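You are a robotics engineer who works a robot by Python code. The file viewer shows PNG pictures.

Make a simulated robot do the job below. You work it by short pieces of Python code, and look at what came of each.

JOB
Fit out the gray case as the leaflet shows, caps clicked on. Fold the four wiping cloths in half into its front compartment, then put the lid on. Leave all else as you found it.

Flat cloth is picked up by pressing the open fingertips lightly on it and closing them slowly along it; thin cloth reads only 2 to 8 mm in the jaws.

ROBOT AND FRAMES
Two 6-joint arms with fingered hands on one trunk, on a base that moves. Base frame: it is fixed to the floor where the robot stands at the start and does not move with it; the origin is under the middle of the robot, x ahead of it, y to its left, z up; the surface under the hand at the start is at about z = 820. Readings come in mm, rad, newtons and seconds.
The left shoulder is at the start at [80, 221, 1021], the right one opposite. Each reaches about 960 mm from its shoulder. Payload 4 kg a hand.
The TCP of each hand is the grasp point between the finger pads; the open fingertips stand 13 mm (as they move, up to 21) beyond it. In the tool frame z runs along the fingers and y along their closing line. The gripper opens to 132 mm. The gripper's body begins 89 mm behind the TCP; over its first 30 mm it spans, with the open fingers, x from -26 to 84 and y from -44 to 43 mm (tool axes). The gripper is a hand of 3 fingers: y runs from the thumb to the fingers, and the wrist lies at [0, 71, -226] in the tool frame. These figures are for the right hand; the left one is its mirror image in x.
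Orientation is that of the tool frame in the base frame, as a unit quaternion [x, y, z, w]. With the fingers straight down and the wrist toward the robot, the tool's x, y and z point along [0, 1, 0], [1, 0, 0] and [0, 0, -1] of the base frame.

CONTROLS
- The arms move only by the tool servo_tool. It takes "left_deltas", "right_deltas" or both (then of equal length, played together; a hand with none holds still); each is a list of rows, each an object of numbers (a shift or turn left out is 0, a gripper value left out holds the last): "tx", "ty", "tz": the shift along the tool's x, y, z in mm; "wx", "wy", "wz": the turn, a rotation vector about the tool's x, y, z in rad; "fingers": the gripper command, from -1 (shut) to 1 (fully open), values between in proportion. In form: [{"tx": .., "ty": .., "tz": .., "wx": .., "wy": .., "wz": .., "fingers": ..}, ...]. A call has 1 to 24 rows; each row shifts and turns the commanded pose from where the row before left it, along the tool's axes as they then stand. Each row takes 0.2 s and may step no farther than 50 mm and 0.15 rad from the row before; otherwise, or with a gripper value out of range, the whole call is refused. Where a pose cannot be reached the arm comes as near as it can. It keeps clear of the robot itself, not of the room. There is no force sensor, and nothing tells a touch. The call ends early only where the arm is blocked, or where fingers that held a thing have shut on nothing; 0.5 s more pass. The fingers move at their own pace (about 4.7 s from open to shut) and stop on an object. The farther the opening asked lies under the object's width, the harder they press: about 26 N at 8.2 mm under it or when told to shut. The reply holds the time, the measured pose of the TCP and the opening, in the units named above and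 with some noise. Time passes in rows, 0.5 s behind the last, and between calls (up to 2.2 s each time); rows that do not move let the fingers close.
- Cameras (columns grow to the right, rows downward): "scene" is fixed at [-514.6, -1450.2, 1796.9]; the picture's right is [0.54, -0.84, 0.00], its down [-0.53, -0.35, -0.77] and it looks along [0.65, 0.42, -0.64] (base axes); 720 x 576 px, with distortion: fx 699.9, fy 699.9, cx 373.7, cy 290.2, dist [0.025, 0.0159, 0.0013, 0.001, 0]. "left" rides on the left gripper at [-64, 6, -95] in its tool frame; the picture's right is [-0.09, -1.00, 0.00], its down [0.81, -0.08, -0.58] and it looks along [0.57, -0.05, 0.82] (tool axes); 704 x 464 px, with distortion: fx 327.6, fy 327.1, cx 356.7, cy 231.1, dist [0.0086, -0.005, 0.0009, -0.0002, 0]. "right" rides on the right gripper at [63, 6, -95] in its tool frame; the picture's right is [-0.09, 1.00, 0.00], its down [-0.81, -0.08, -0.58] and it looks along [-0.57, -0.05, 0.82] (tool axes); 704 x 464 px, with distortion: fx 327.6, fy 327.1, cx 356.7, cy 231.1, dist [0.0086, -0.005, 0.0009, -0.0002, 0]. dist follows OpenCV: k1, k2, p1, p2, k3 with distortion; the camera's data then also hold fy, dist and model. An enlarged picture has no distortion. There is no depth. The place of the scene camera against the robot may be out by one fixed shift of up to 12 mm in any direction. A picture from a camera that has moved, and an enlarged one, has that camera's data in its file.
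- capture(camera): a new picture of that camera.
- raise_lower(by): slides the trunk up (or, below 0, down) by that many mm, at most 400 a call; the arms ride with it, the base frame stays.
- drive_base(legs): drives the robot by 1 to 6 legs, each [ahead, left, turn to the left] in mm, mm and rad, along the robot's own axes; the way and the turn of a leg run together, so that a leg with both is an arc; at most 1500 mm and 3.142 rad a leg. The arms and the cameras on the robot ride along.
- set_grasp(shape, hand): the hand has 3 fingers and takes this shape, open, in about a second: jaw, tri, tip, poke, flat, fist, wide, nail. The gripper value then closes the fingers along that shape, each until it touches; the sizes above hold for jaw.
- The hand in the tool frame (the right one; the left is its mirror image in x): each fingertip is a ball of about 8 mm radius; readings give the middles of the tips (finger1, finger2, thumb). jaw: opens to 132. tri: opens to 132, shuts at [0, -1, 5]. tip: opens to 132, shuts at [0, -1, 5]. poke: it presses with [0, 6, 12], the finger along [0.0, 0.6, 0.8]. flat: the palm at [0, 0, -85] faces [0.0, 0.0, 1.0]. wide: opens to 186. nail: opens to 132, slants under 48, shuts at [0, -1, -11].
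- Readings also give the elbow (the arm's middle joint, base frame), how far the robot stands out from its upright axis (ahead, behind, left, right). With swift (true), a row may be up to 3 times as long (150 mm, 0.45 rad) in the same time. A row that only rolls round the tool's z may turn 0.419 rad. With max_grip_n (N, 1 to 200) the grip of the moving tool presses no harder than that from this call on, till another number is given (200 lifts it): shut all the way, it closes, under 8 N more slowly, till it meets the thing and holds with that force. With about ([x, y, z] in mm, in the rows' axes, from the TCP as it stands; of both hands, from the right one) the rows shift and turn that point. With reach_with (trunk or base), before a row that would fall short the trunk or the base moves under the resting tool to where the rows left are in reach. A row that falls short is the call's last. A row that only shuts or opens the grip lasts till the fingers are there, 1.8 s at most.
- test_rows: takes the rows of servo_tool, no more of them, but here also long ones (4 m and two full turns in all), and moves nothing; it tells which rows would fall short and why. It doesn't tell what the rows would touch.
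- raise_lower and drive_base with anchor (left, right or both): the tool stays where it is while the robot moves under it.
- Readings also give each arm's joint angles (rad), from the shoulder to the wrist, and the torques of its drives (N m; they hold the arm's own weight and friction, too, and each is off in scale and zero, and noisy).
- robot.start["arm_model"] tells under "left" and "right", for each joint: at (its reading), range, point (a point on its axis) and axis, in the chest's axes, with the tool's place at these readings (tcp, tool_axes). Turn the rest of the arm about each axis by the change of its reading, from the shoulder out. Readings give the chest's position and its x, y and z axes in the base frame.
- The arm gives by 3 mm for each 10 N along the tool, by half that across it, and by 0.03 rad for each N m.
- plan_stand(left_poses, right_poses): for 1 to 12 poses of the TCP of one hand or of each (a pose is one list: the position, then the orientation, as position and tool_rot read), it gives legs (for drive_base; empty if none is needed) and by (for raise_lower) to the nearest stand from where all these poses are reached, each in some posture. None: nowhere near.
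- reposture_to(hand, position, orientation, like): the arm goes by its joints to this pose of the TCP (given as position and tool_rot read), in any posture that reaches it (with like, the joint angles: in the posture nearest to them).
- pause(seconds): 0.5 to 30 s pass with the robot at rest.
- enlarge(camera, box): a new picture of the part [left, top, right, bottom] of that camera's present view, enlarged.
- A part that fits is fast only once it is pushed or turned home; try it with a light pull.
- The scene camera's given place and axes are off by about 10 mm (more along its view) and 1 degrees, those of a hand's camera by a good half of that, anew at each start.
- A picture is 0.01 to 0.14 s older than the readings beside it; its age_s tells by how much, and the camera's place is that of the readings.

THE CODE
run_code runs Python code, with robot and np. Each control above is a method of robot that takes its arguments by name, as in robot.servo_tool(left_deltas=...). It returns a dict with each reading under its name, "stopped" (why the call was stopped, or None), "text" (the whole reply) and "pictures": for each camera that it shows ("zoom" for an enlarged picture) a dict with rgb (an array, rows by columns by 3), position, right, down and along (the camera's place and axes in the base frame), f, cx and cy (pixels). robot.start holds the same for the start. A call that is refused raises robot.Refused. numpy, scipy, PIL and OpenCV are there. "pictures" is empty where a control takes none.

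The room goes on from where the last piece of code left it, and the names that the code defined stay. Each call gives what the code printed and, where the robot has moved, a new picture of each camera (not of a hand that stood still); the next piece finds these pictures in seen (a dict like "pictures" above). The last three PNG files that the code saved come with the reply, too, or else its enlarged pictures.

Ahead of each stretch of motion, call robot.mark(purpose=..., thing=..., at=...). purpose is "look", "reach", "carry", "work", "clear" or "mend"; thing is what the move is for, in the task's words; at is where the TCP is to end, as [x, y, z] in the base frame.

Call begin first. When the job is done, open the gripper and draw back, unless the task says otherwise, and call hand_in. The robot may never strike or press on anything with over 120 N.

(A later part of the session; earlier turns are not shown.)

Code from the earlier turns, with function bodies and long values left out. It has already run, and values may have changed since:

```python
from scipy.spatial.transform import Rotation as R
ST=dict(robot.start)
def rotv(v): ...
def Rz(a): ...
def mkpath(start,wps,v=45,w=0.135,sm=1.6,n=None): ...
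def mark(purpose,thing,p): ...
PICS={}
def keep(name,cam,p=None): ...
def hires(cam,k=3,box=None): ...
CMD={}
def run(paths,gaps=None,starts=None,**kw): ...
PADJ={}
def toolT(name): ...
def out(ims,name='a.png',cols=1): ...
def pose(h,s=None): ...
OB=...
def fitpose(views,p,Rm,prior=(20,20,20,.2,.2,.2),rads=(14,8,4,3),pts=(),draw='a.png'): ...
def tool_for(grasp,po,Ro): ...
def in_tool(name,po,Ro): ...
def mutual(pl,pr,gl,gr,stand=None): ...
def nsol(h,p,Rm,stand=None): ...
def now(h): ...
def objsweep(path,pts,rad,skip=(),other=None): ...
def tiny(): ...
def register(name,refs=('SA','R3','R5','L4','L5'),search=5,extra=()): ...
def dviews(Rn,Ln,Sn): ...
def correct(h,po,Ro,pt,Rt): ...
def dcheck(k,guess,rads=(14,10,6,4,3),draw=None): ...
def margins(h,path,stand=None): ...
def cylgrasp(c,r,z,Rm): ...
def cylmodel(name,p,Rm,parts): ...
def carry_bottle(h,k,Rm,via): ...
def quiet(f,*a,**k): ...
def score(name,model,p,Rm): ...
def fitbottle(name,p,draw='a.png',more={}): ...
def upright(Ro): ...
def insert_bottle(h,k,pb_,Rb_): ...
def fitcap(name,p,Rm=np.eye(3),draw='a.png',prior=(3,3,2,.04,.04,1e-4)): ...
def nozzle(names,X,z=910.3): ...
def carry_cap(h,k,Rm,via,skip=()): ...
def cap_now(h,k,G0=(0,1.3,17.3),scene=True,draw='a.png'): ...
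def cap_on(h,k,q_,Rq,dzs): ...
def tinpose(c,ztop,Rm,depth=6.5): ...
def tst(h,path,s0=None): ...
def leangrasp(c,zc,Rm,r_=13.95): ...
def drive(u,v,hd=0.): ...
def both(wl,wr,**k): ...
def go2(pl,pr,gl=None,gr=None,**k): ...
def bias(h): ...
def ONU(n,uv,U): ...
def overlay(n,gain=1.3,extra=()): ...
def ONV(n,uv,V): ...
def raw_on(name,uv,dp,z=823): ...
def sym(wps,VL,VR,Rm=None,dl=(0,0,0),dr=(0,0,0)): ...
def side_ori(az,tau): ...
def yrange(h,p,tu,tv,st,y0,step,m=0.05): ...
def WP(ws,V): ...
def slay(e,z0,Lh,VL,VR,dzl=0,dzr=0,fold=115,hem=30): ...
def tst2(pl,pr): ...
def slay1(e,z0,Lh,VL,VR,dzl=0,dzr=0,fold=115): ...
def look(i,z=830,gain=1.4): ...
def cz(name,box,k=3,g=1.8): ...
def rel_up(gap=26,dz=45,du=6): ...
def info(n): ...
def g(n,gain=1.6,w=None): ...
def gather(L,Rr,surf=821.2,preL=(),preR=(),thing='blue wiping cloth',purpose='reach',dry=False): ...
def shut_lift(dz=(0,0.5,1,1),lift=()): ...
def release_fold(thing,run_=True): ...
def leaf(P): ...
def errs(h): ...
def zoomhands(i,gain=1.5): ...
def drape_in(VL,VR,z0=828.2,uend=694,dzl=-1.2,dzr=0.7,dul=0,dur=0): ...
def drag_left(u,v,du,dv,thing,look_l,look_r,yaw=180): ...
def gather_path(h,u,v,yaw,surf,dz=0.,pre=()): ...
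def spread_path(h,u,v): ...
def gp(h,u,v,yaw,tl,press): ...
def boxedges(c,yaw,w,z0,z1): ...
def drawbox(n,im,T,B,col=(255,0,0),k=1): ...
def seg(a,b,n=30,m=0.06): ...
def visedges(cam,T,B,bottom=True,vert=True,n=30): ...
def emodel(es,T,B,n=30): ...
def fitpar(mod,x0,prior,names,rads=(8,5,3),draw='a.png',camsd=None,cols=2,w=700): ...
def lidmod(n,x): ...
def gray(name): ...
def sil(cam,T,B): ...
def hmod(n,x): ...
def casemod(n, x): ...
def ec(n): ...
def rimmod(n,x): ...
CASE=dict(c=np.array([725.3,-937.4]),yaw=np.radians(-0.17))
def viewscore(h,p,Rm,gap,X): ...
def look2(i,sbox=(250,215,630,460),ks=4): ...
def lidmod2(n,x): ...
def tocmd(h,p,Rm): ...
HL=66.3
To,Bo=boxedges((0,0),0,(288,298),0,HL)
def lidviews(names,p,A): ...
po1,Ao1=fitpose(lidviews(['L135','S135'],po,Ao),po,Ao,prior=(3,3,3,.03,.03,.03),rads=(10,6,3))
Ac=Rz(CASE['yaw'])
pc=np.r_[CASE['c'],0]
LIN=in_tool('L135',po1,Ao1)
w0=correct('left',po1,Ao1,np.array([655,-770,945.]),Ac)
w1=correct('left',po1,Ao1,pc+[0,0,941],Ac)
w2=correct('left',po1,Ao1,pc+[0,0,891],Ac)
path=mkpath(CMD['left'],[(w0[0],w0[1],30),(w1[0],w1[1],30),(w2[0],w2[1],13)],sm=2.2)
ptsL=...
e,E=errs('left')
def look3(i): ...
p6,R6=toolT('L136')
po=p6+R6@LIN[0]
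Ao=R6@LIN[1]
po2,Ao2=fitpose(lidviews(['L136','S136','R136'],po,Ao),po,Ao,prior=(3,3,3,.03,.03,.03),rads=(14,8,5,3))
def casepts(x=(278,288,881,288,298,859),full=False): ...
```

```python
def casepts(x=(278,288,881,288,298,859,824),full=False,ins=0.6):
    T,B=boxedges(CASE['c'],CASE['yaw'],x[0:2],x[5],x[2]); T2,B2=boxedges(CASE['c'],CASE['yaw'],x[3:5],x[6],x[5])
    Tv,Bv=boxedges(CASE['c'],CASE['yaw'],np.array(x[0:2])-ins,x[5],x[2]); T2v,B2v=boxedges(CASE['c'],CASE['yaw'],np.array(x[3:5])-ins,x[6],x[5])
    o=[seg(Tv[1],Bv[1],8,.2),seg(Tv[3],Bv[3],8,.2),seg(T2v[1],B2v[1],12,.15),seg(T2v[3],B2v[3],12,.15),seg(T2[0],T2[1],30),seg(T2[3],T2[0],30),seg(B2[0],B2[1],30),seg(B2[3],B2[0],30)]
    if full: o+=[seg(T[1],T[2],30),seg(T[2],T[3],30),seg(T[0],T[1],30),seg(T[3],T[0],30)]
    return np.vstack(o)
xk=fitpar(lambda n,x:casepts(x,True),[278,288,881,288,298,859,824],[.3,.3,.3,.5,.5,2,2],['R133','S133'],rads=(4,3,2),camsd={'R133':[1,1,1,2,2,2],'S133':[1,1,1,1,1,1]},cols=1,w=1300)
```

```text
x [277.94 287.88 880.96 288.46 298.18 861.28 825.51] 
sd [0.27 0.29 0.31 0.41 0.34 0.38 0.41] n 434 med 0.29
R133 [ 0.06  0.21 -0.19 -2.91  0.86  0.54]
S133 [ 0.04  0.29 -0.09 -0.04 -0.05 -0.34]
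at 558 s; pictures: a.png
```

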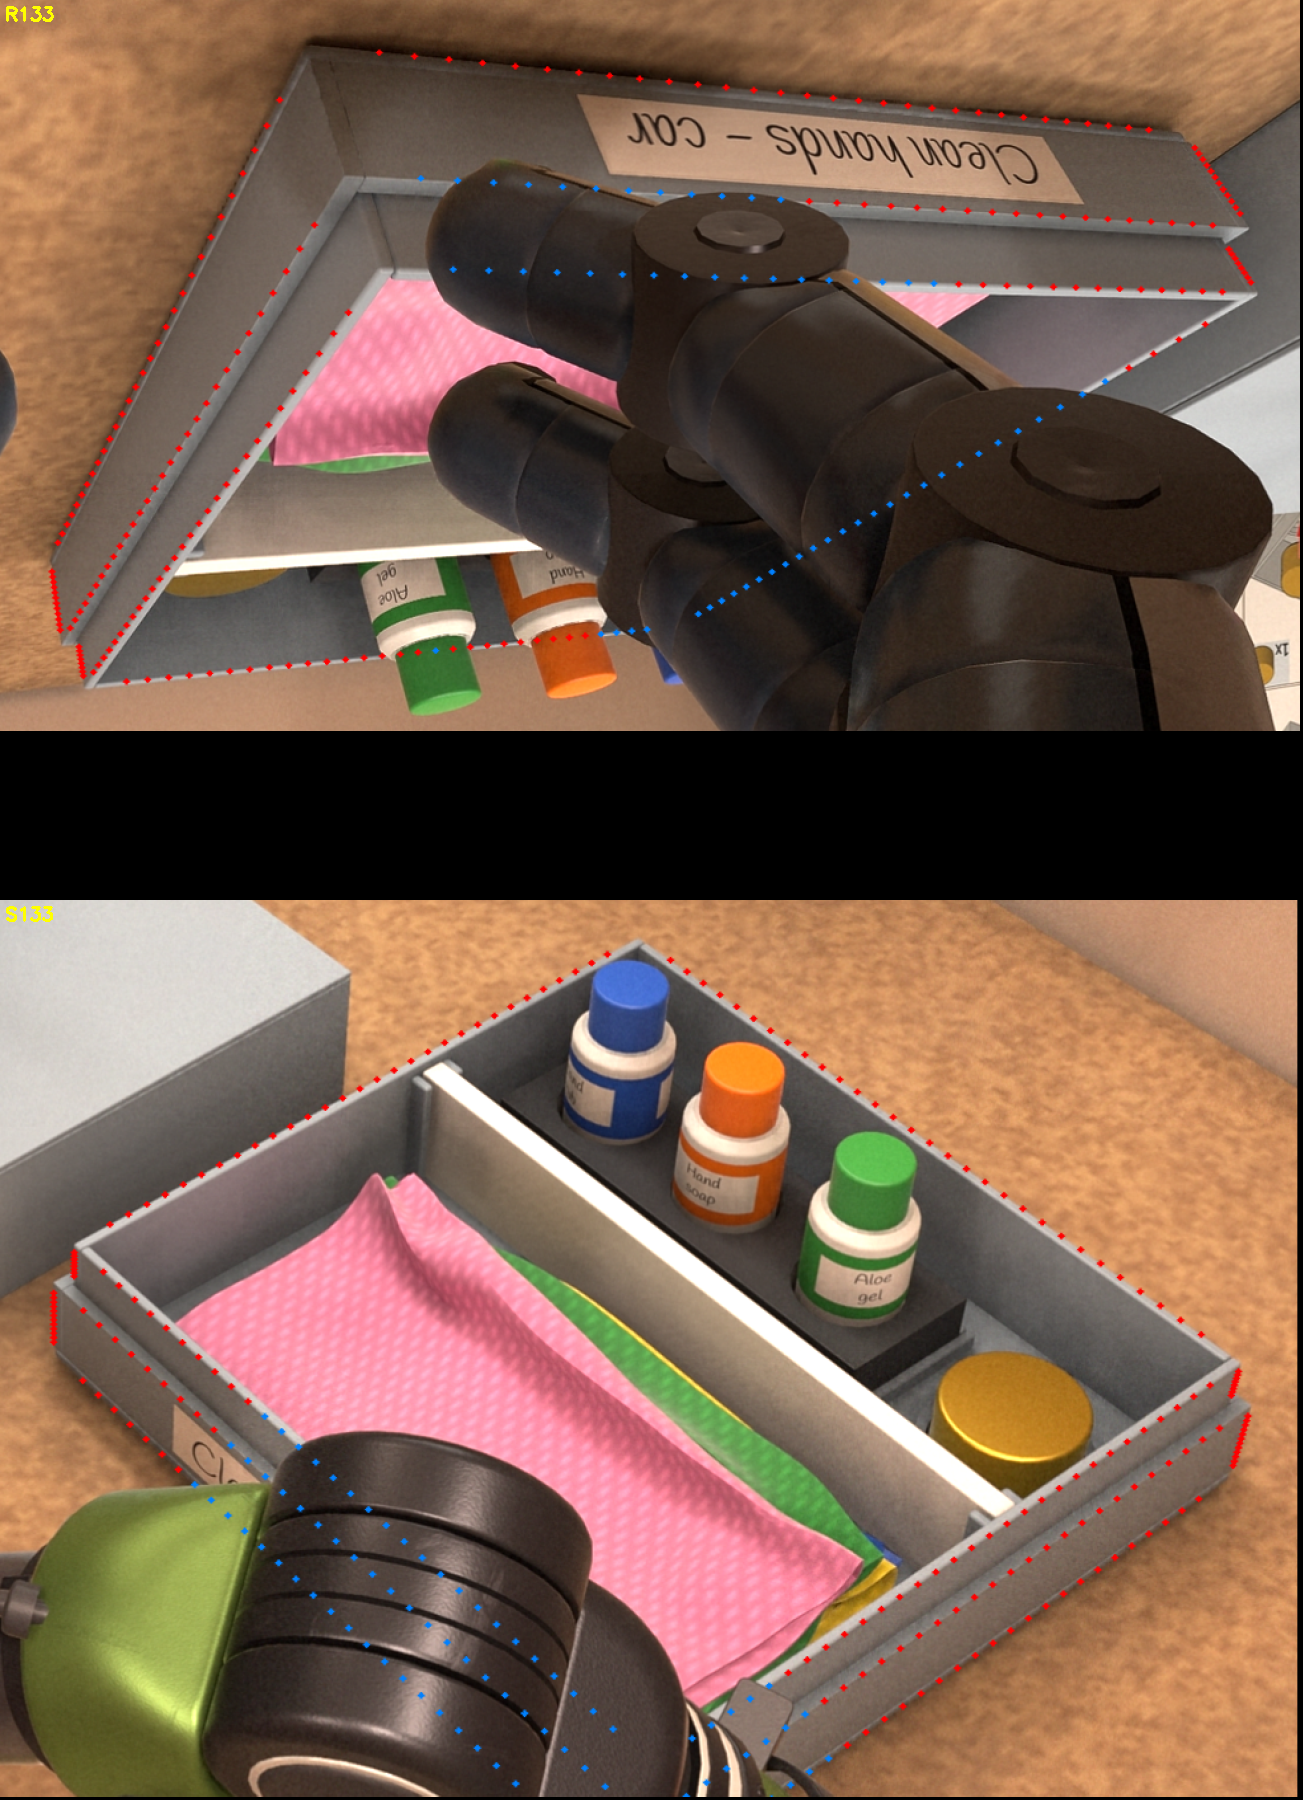

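```python
XK=np.array([278,288,881,288.2,298.2,861.2,825.4])
Tv_,Bv_=boxedges((0,0),0,(287.4,297.4),0,HL)
LM=np.vstack([emodel([('T',i) for i in range(4)]+[('B',0),('B',3)],To,Bo,36),seg(Tv_[1],Bv_[1],16,.1),seg(Tv_[3],Bv_[3],16,.1)])
def joint(i,p0,A0,rads=(6,4,3,2),rim=True,draw='a.png'):
    rv0=np.degrees(R.from_matrix(A0).as_rotvec()); cp=casepts(XK)
    if not rim: cp=cp[16:]
    def mod(n,x):
        A=rotv(np.radians(x[3:6])); return np.vstack([np.hstack([LM[:,:3]@A.T+x[:3],LM[:,3:]@A.T]),cp])
    PADJ['R%d'%i]=np.array([0.06,0.21,-0.19,-2.91e-3,0.86e-3,0.54e-3]); PADJ['S%d'%i]=np.array([0.04,0.29,-0.09,-0.04e-3,-0.05e-3,-0.34e-3])
    x=fitpar(mod,np.r_[p0,rv0],[4,4,4,2,2,2],['R%d'%i,'S%d'%i],rads=rads,camsd={'R%d'%i:[.4,.4,.4,1,1,1],'S%d'%i:[.3,.3,.3,.2,.2,.2]},cols=1,w=1200,draw=draw)
    A=rotv(np.radians(x[3:6])); print('offset',(x[:2]-CASE['c']).round(2),'z',x[2].round(2),'tilt',x[3:5].round(2),'yaw off',(x[5]-np.degrees(CASE['yaw'])).round(2))
    print('corners z (FR,BR,BL,FL)',(np.array(Bo)@A.T+x[:3])[:,2].round(1))
    return x[:3],A
po2,Ao2=joint(136,po2,Ao2)
```

```text
x [ 724.95 -937.68  888.56   -0.98    1.67    0.26] 
sd [0.16 0.15 0.18 0.04 0.05 0.05] n 587 med 0.26
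R136 [-0.13  1.36  0.56  4.61  0.35  0.28]
S136 [-0.03 -0.07 -0.01  0.11 -0.03  0.03]
offset [-0.35 -0.28] z 888.56 tilt [-0.98  1.67] yaw off 0.43
corners z (FR,BR,BL,FL) [895.3 886.9 881.8 890.2]
at 558 s; pictures: a.png
```

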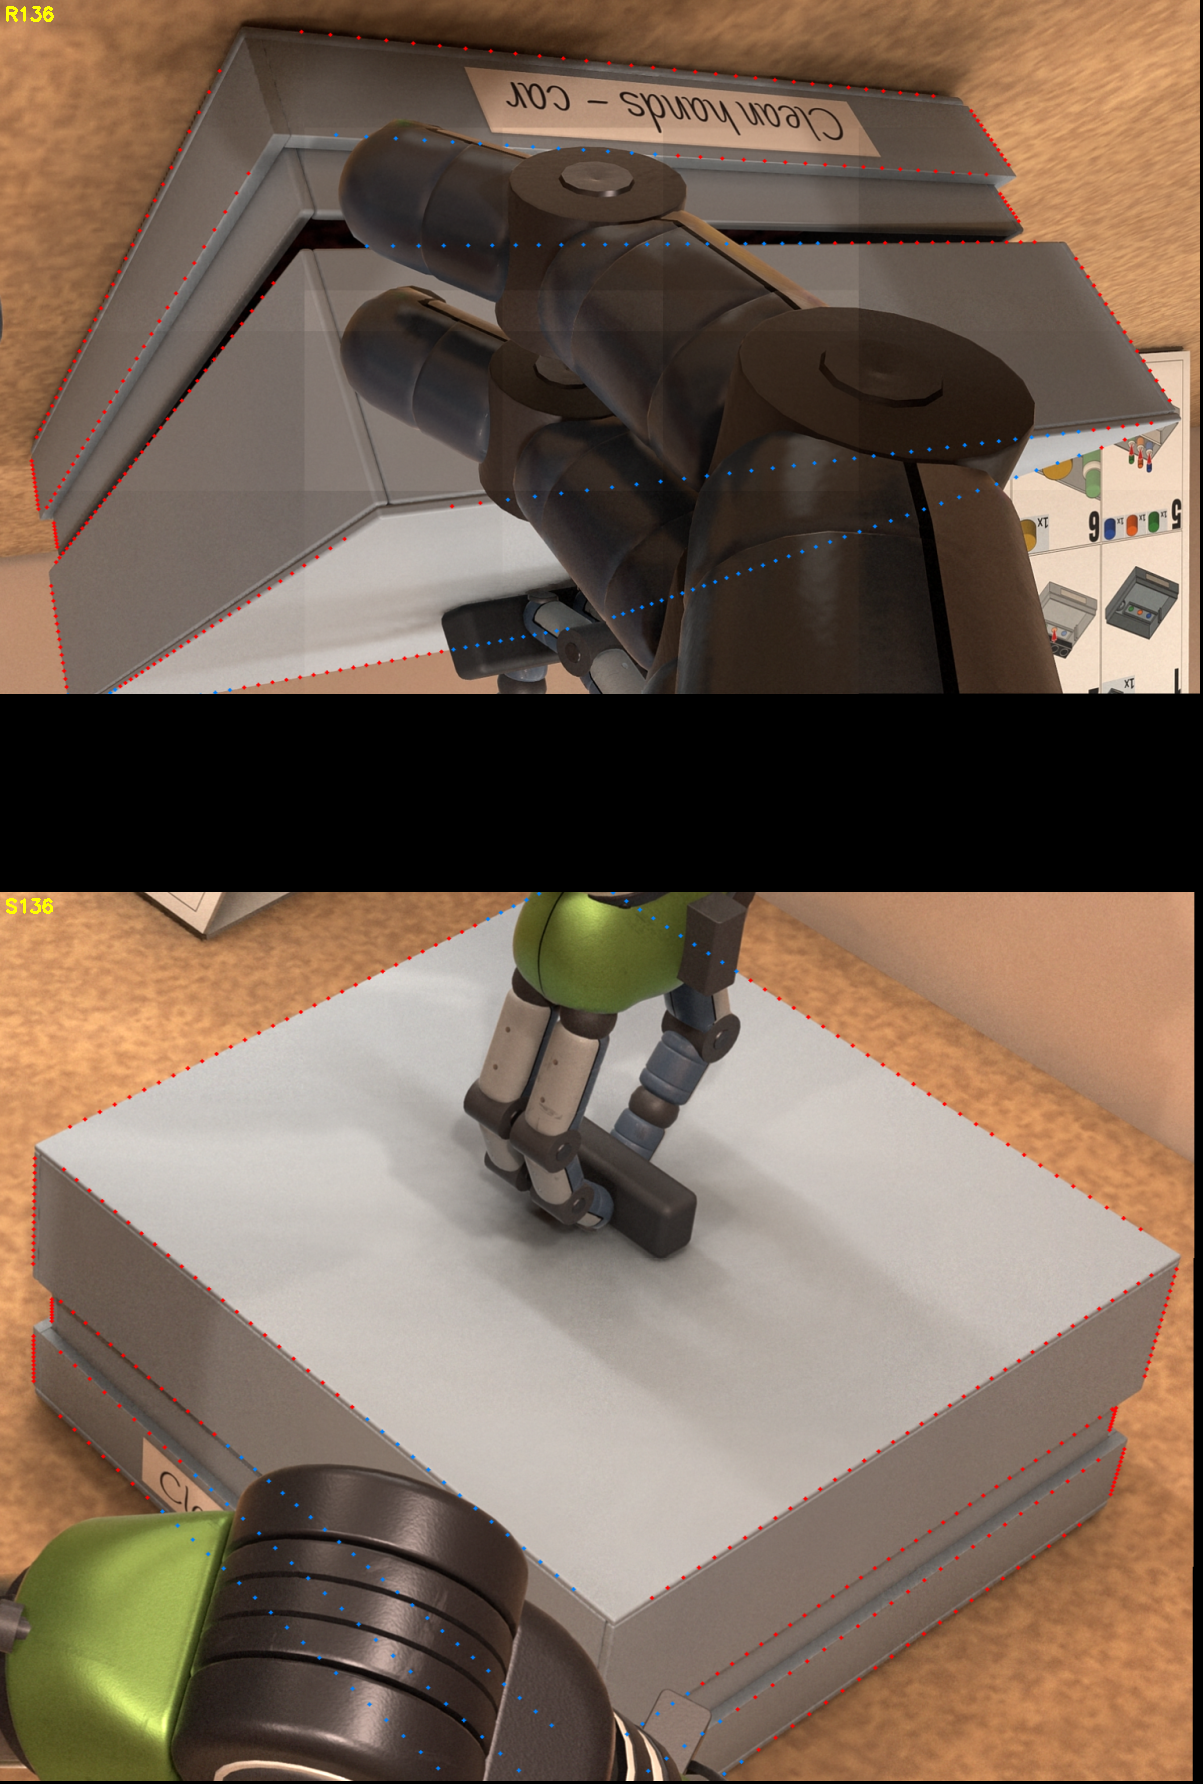

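```python
LIN=in_tool('L136',po2,Ao2)
w=correct('left',po2,Ao2,pc+[0,0,884.5],Ac); print(w[0]-CMD['left'][0])
path=mkpath(CMD['left'],[(w[0],w[1],3)],sm=1.2); print(len(path))
mark('carry','lid',(725.3,-937.4,941))
r=run({'left':path},None,{'left':CMD['left']}); print(ST['left_fingertips'],ST['left_joint torques'])
look3(137)
p6,R6=toolT('L137'); po=p6+R6@LIN[0]; Ao=R6@LIN[1]; print(po,np.degrees(R.from_matrix(Ao).as_rotvec()))
po3,Ao3=joint(137,po,Ao,rads=(10,6,4,3,2))
```

```text
[-1.995 -1.115 -3.982]
3
left p [ 725.9 -937.1  965.4] yaw 179.47 z [-0.007 -0.01  -1.   ] gap 15.7 q [-0.883, 0.667, 0.0, 1.229, -0.511, -1.419, -2.311]
   err [-0.4  2.1  0.7] [ 0.47 -0.9  -0.02] t 559.0
[[-12.2, 14.8, 5.0], [12.1, 14.0, 4.3], [0.0, -14.2, 3.1]] [-0.66, 26.92, -0.01, 11.26, -0.66, 0.49, -0.17]
[ 725.107 -937.534  885.008] [-0.018  0.024 -0.3  ]
x [ 724.65 -937.75  885.27   -0.07    0.24   -0.35] 
sd [0.17 0.17 0.19 0.04 0.05 0.05] n 584 med 0.34
R137 [-0.18  1.35  0.3   3.99  0.54 -0.03]
S137 [-0.03 -0.08 -0.05  0.14 -0.03  0.04]
offset [-0.65 -0.35] z 885.27 tilt [-0.07  0.24] yaw off -0.18
corners z (FR,BR,BL,FL) [886.1 884.9 884.5 885.7]
at 559 s; pictures: scene, left, a.png
```

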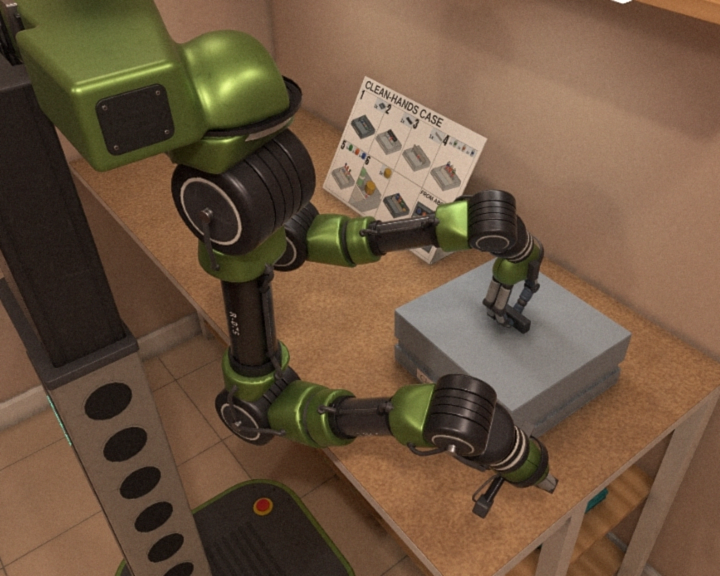

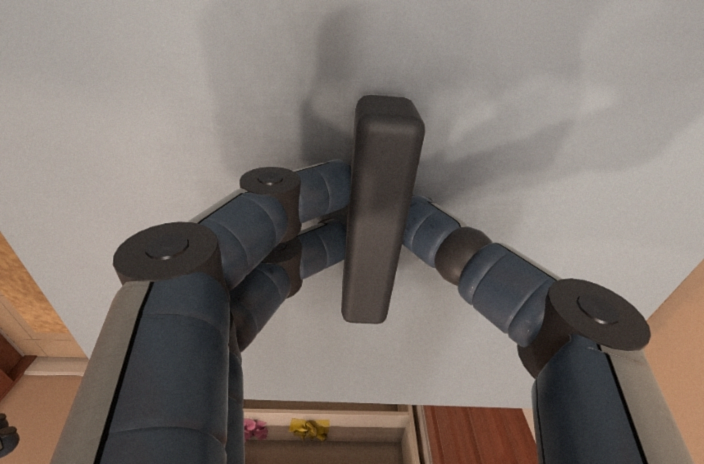

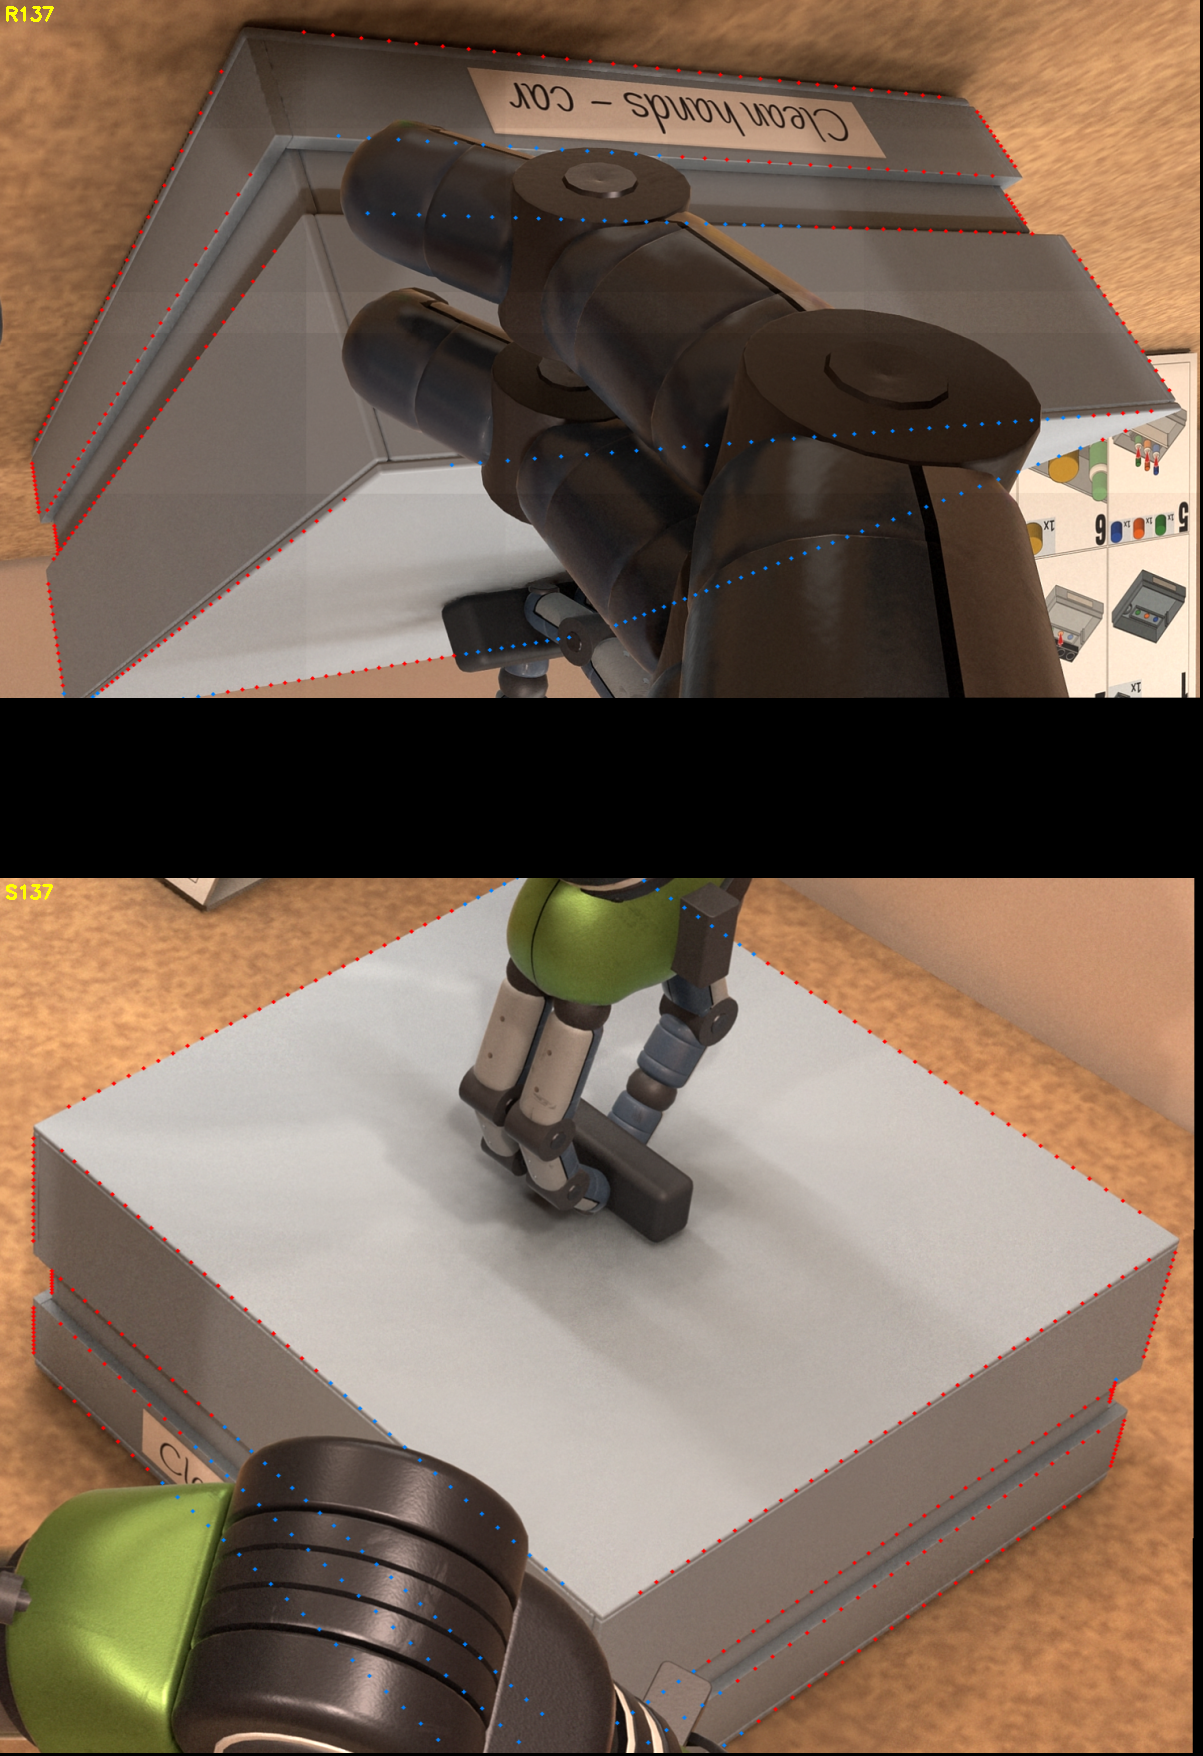

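```python
LIN=in_tool('L137',po3,Ao3)
At=R.from_rotvec(R.from_matrix(Ac@Ao3.T).as_rotvec()*0.75).as_matrix()@Ao3
w1=correct('left',po3,Ao3,pc+[-0.1,0,883.5],At); w2=correct('left',po3,Ao3,pc+[-0.1,0,874],At)
e0=errs('left')[0]
path=mkpath(CMD['left'],[(w1[0],w1[1],1.5),(w2[0],w2[1],3)],sm=1.0); print(len(path))
mark('carry','lid',(725.3,-937.4,941))
r=run({'left':path},None,{'left':CMD['left']}); print(ST['left_fingertips'],ST['left_joint torques'])
look3(138)
p6,R6=toolT('L138'); po=p6+R6@LIN[0]; Ao=R6@LIN[1]; print(po,np.degrees(R.from_matrix(Ao).as_rotvec()))
po4,Ao4=joint(138,po,Ao,rads=(10,6,4,3,2),rim=False)
```

```text
6
left p [ 726.3 -936.7  954.1] yaw 179.47 z [-0.005 -0.011 -1.   ] gap 15.7 q [-0.883, 0.658, 0.0, 1.208, -0.515, -1.395, -2.295]
   err [-0.3  2.2  0.6] [ 0.35 -0.81 -0.15] t 560.5
[[-12.2, 14.8, 5.0], [12.1, 14.0, 4.3], [0.0, -14.2, 3.1]] [-0.35, 26.21, 0.08, 10.62, -0.66, 0.46, -0.05]
[ 725.082 -937.373  873.89 ] [-0.076  0.172 -0.324]
x [ 725.38 -937.54  873.8    -0.18    0.07   -0.25] 
sd [0.17 0.18 0.22 0.04 0.05 0.05] n 571 med 0.29
R138 [-0.09  1.54  0.52  5.04  0.25  0.02]
S138 [-0.02 -0.07  0.02  0.05 -0.02  0.01]
offset [ 0.08 -0.14] z 873.8 tilt [-0.18  0.07] yaw off -0.08
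corners z (FR,BR,BL,FL) [874.4 874.1 873.2 873.5]
at 561 s; pictures: scene, left, a.png
```

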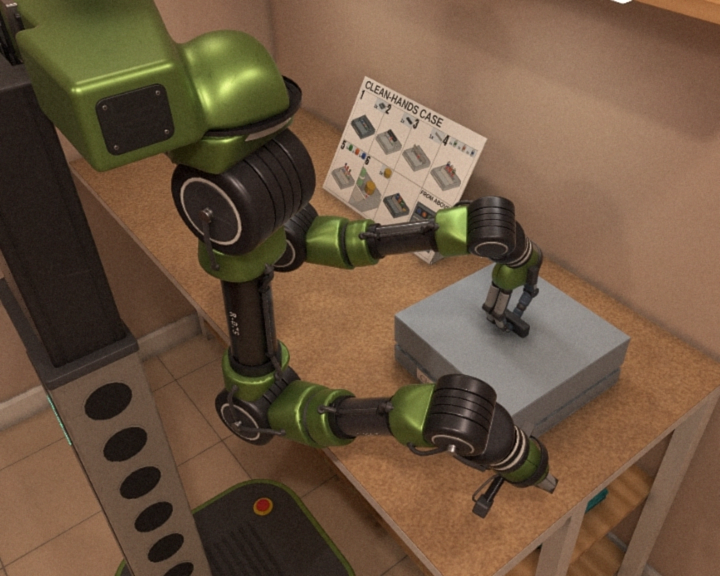

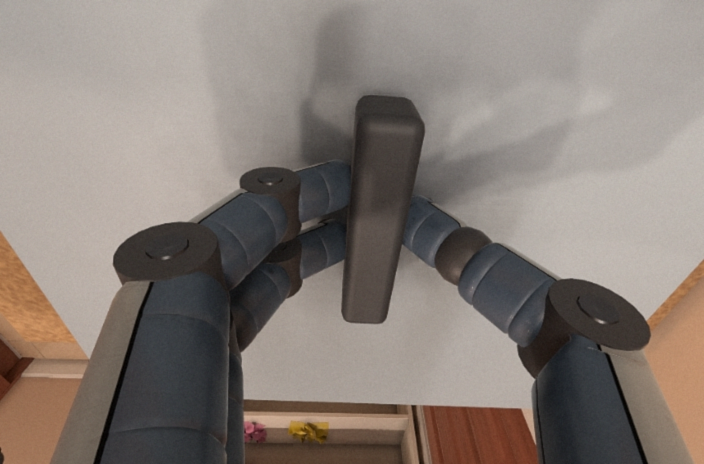

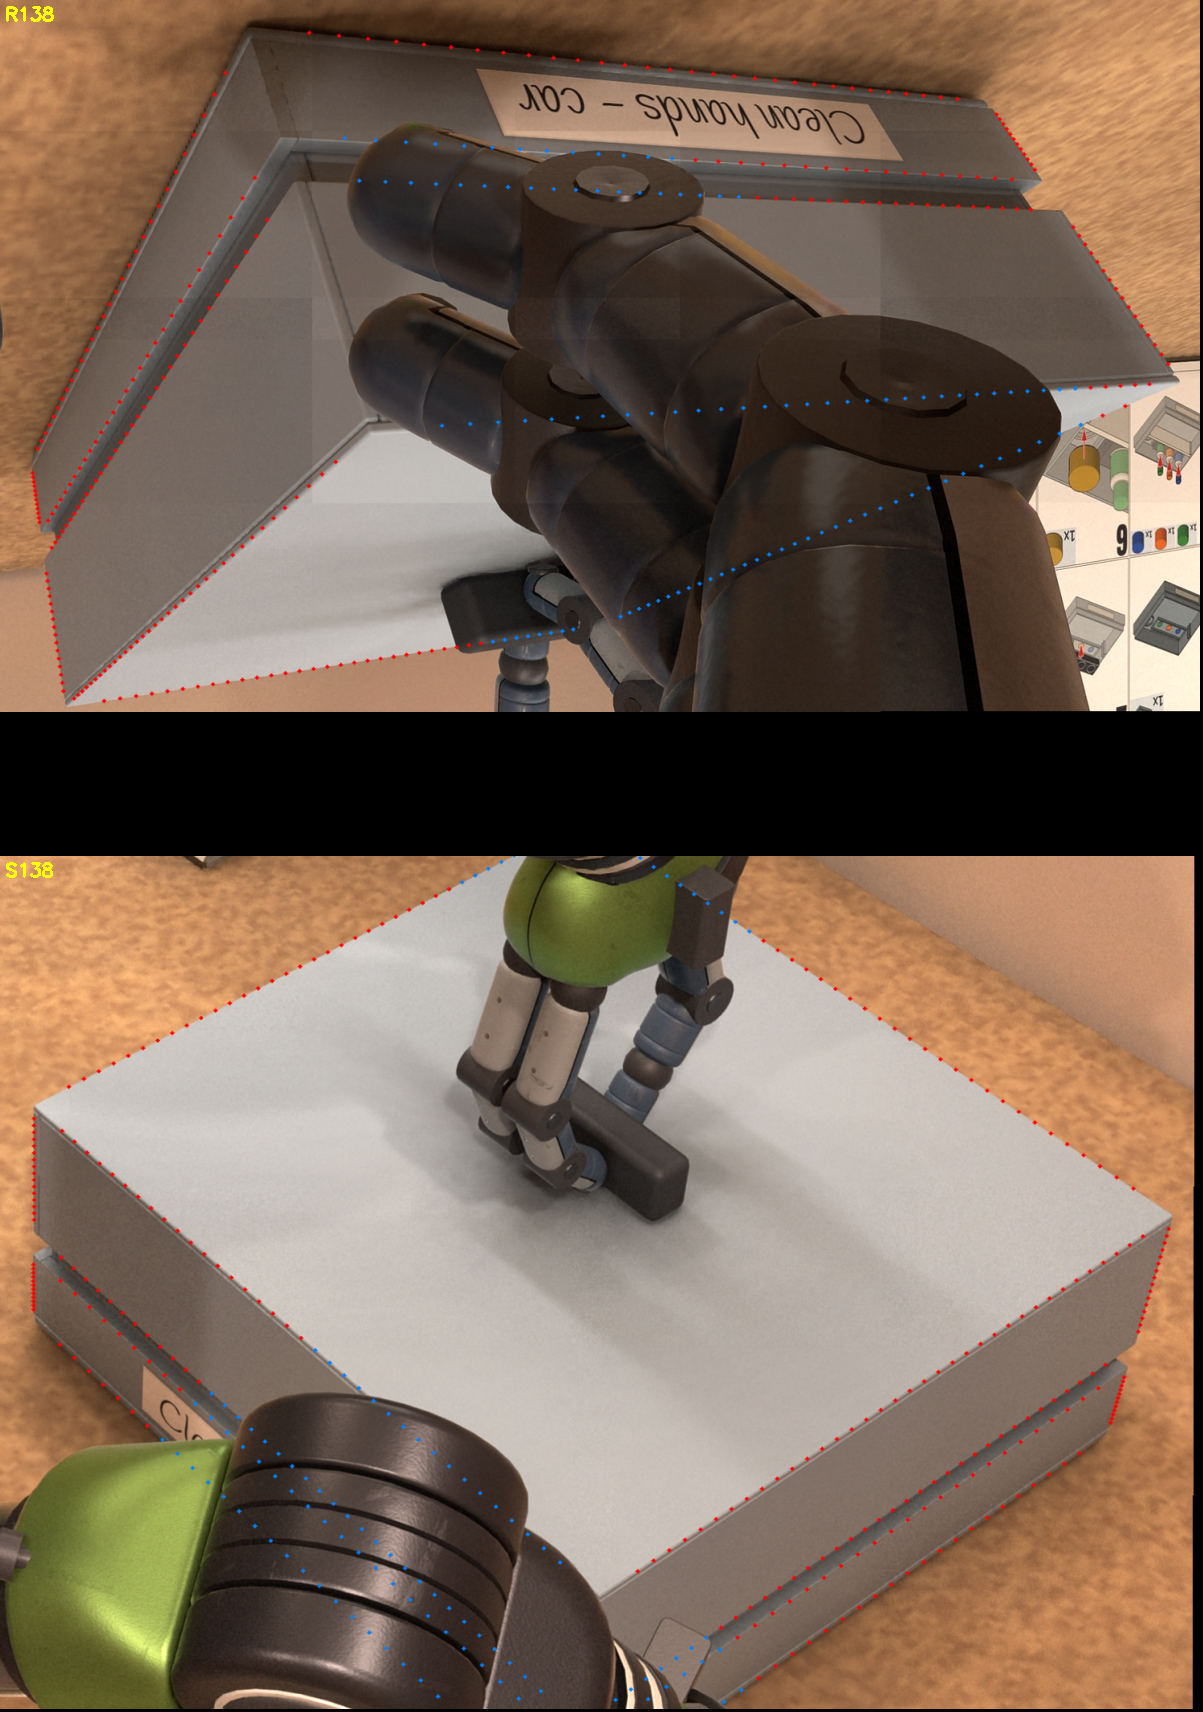

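```python
cS=(CMD['left'][0]+[0,0,861.2-po4[2]],CMD['left'][1])
path=mkpath(CMD['left'],[(cS[0],cS[1],4),(cS[0]+[0,0,-10],cS[1],3)],sm=1.0); print(len(path))
mark('work','lid',(726,-937,940))
r=run({'left':path},None,{'left':CMD['left']}); print(ST['left_fingertips'],ST['left_joint torques'])
look3(139)
po5,Ao5=joint(139,np.r_[po4[:2],861.5],Ao4,rads=(8,6,4,3,2),rim=False,draw=None)
out([g('R139',1.8,1400)[::-1,::-1]],'b.png'); out([g('S139',1.6,1300)],'c.png')
```

```text
8
left p [ 727.1 -936.9  940.9] yaw 179.47 z [ 0.002 -0.014 -1.   ] gap 16.2 q [-0.881, 0.654, 0.0, 1.171, -0.522, -1.354, -2.274]
   err [ 0.5  2.  10.1] [ 0.17 -1.25 -0.14] t 562.3
[[-12.3, 14.9, 3.7], [12.1, 14.0, 4.3], [0.0, -14.2, 3.1]] [-1.13, 14.7, -0.28, 2.68, 0.33, 0.09, 0.09]
x [ 726.39 -937.26  860.87   -0.07    0.02   -0.26] 
sd [0.2  0.18 0.33 0.05 0.07 0.05] n 560 med 0.37
R139 [-0.73  2.14  1.02  7.23  1.51  1.13]
S139 [ 0.01  0.23  1.51 -0.04  0.04 -0.  ]
offset [1.09 0.14] z 860.87 tilt [-0.07  0.02] yaw off -0.09
corners z (FR,BR,BL,FL) [861.1 861.  860.6 860.7]
at 562 s; pictures: scene, left, b.png, c.png
```

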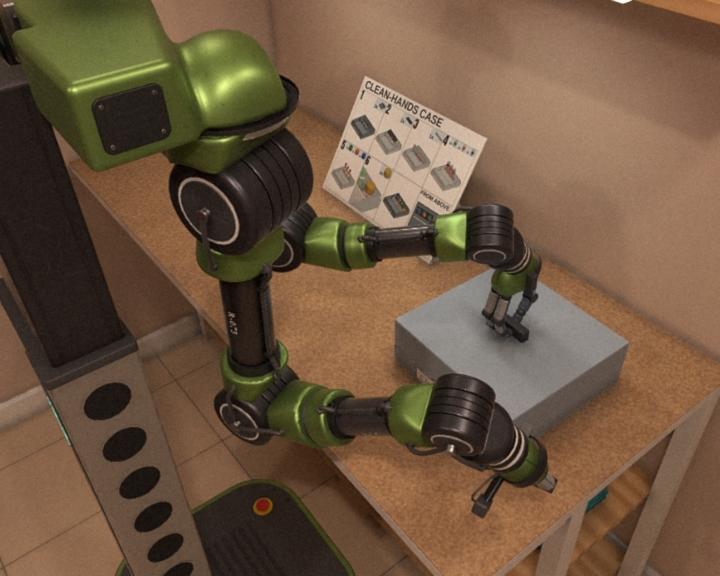

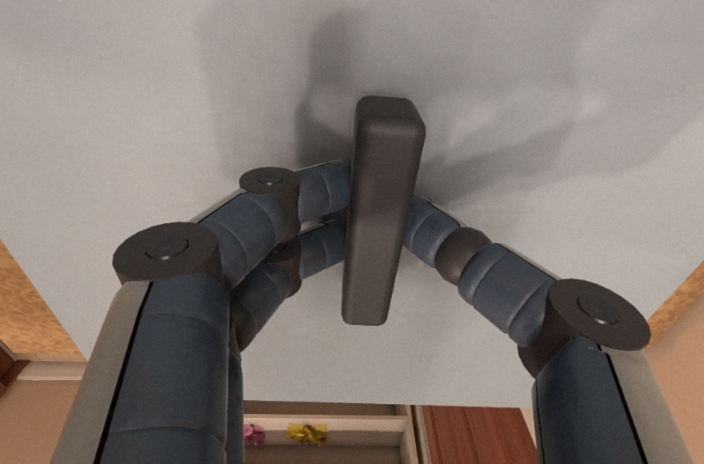

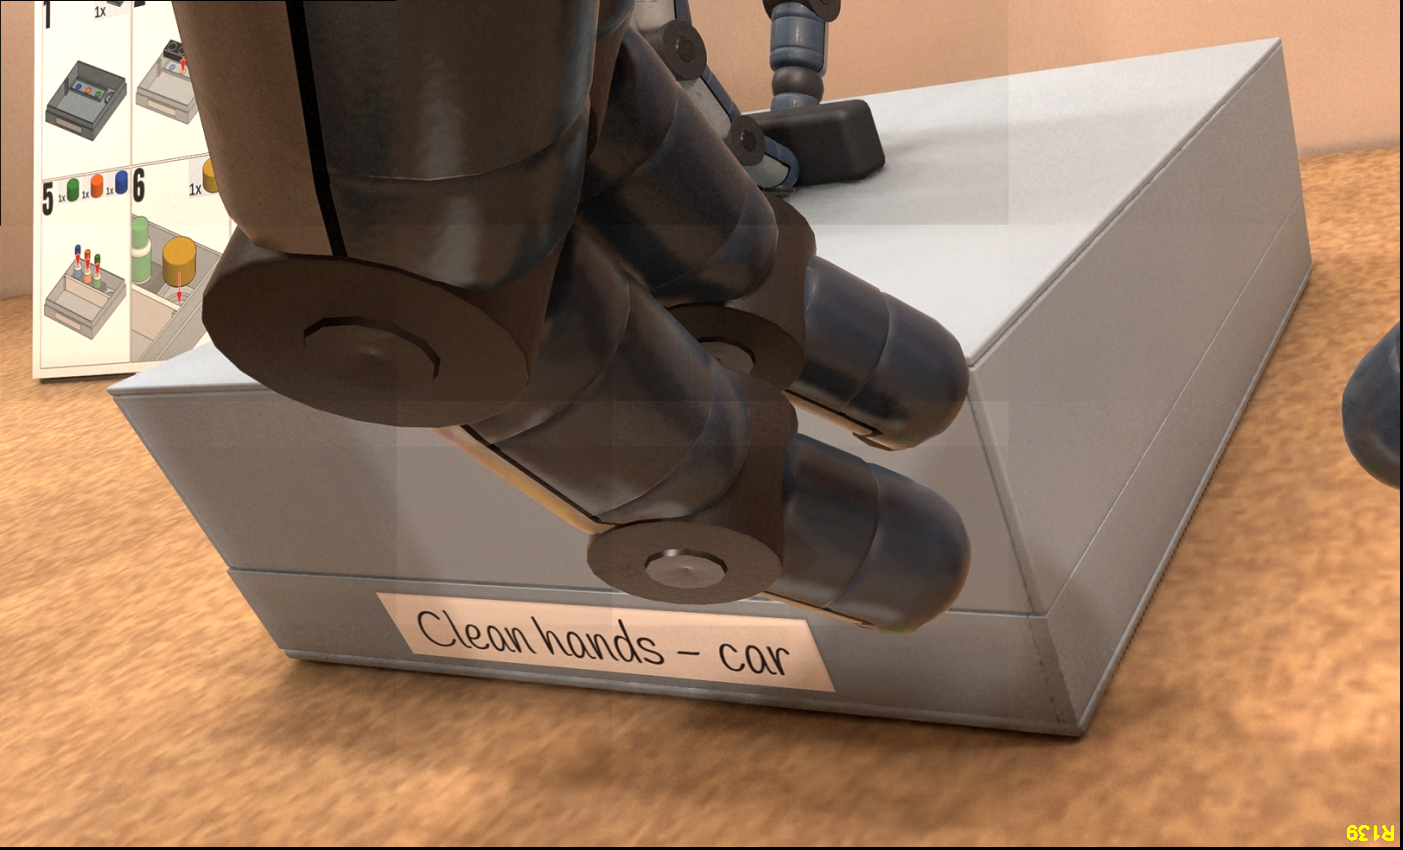

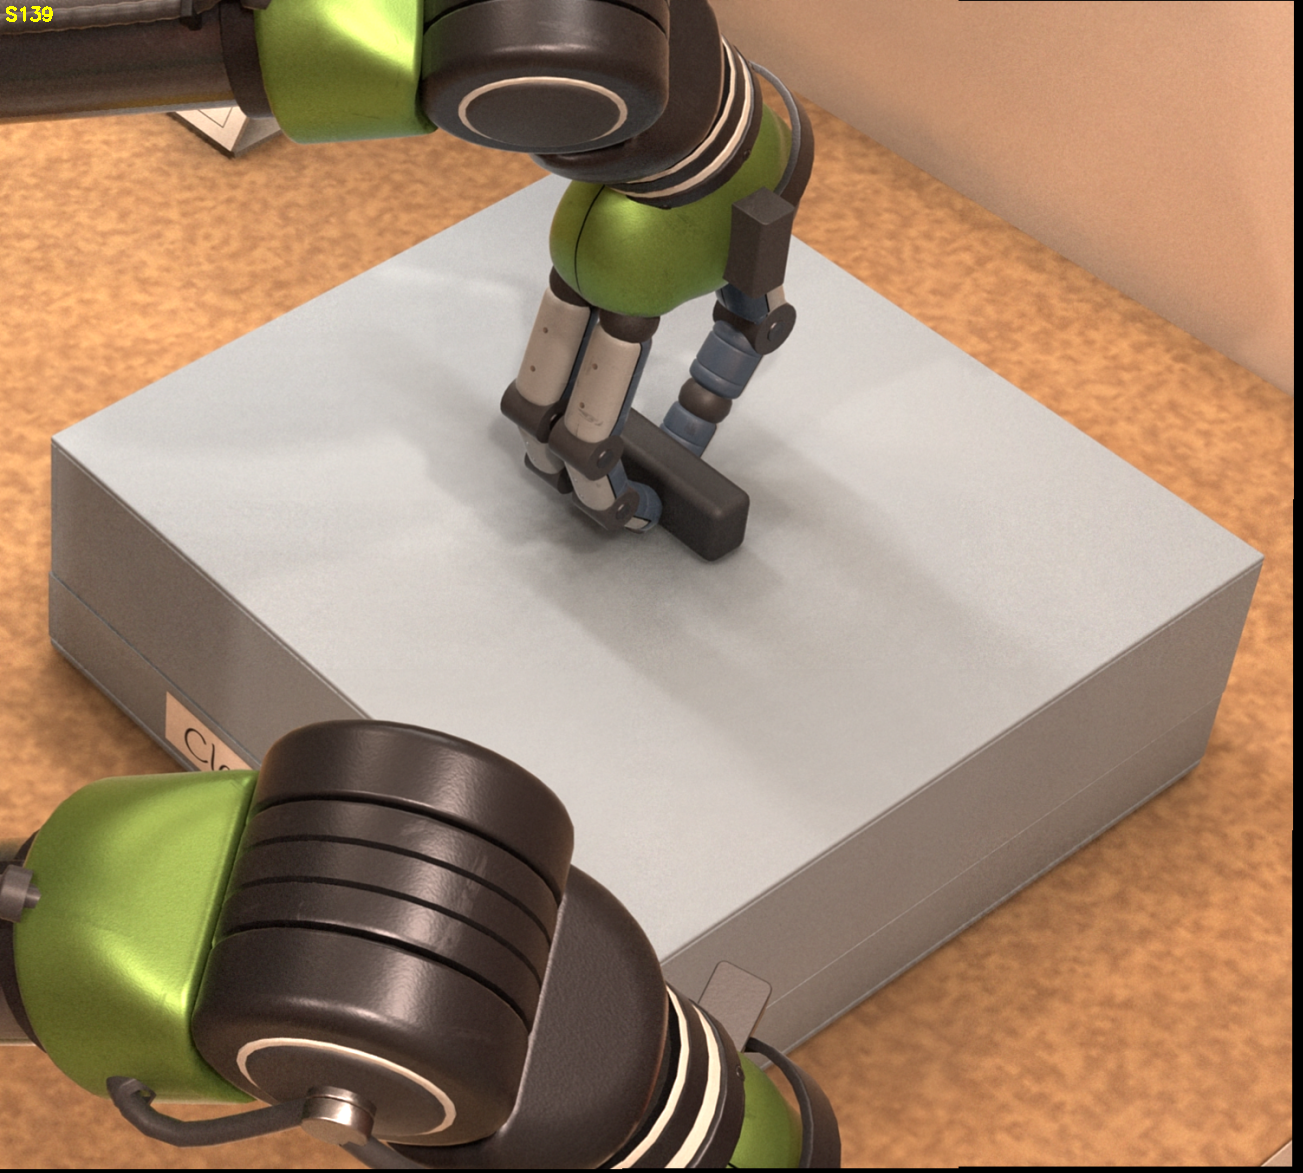

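```python
mark('work','lid',(726,-937,940))
c=CMD['left']
path=[(cS[0]+[0,0,dz],cS[1]) for dz in (-14,-17,-17,-17,-12,-6,-1,2,3.5)]
r=run({'left':path},None,{'left':CMD['left']}); print(ST['left_fingertips'],ST['left_joint torques'])
look3(140)
po6,Ao6=joint(140,np.r_[po5[:2],863],Ao5,rads=(8,6,4,3,2),rim=False,draw=None)
out([g('R140',1.8,1400)[::-1,::-1]],'b.png'); out([g('S140',1.6,1300)],'c.png')
```

```text
left p [ 727.  -936.5  944.6] yaw 179.47 z [-0.007 -0.01  -1.   ] gap 16.4 q [-0.881, 0.654, 0.0, 1.187, -0.517, -1.372, -2.285]
   err [0.4 2.4 0.3] [ 0.41 -0.72 -0.15] t 564.3
[[-12.3, 15.2, 5.1], [11.6, 15.2, 4.5], [0.9, -14.1, 3.7]] [-0.28, 25.89, -0.04, 11.33, -0.75, 0.31, -0.25]
x [ 726.98 -936.93  862.8    -0.05   -1.09   -0.32] 
sd [0.19 0.19 0.27 0.05 0.06 0.05] n 557 med 0.35
R140 [-2.17  2.66  1.61  9.73  3.93  0.31]
S140 [0.02 0.88 1.45 0.   0.01 0.  ]
offset [1.68 0.47] z 862.8 tilt [-0.05 -1.09] yaw off -0.15
corners z (FR,BR,BL,FL) [860.2 865.7 865.4 859.9]
at 564 s; pictures: scene, left, b.png, c.png
```

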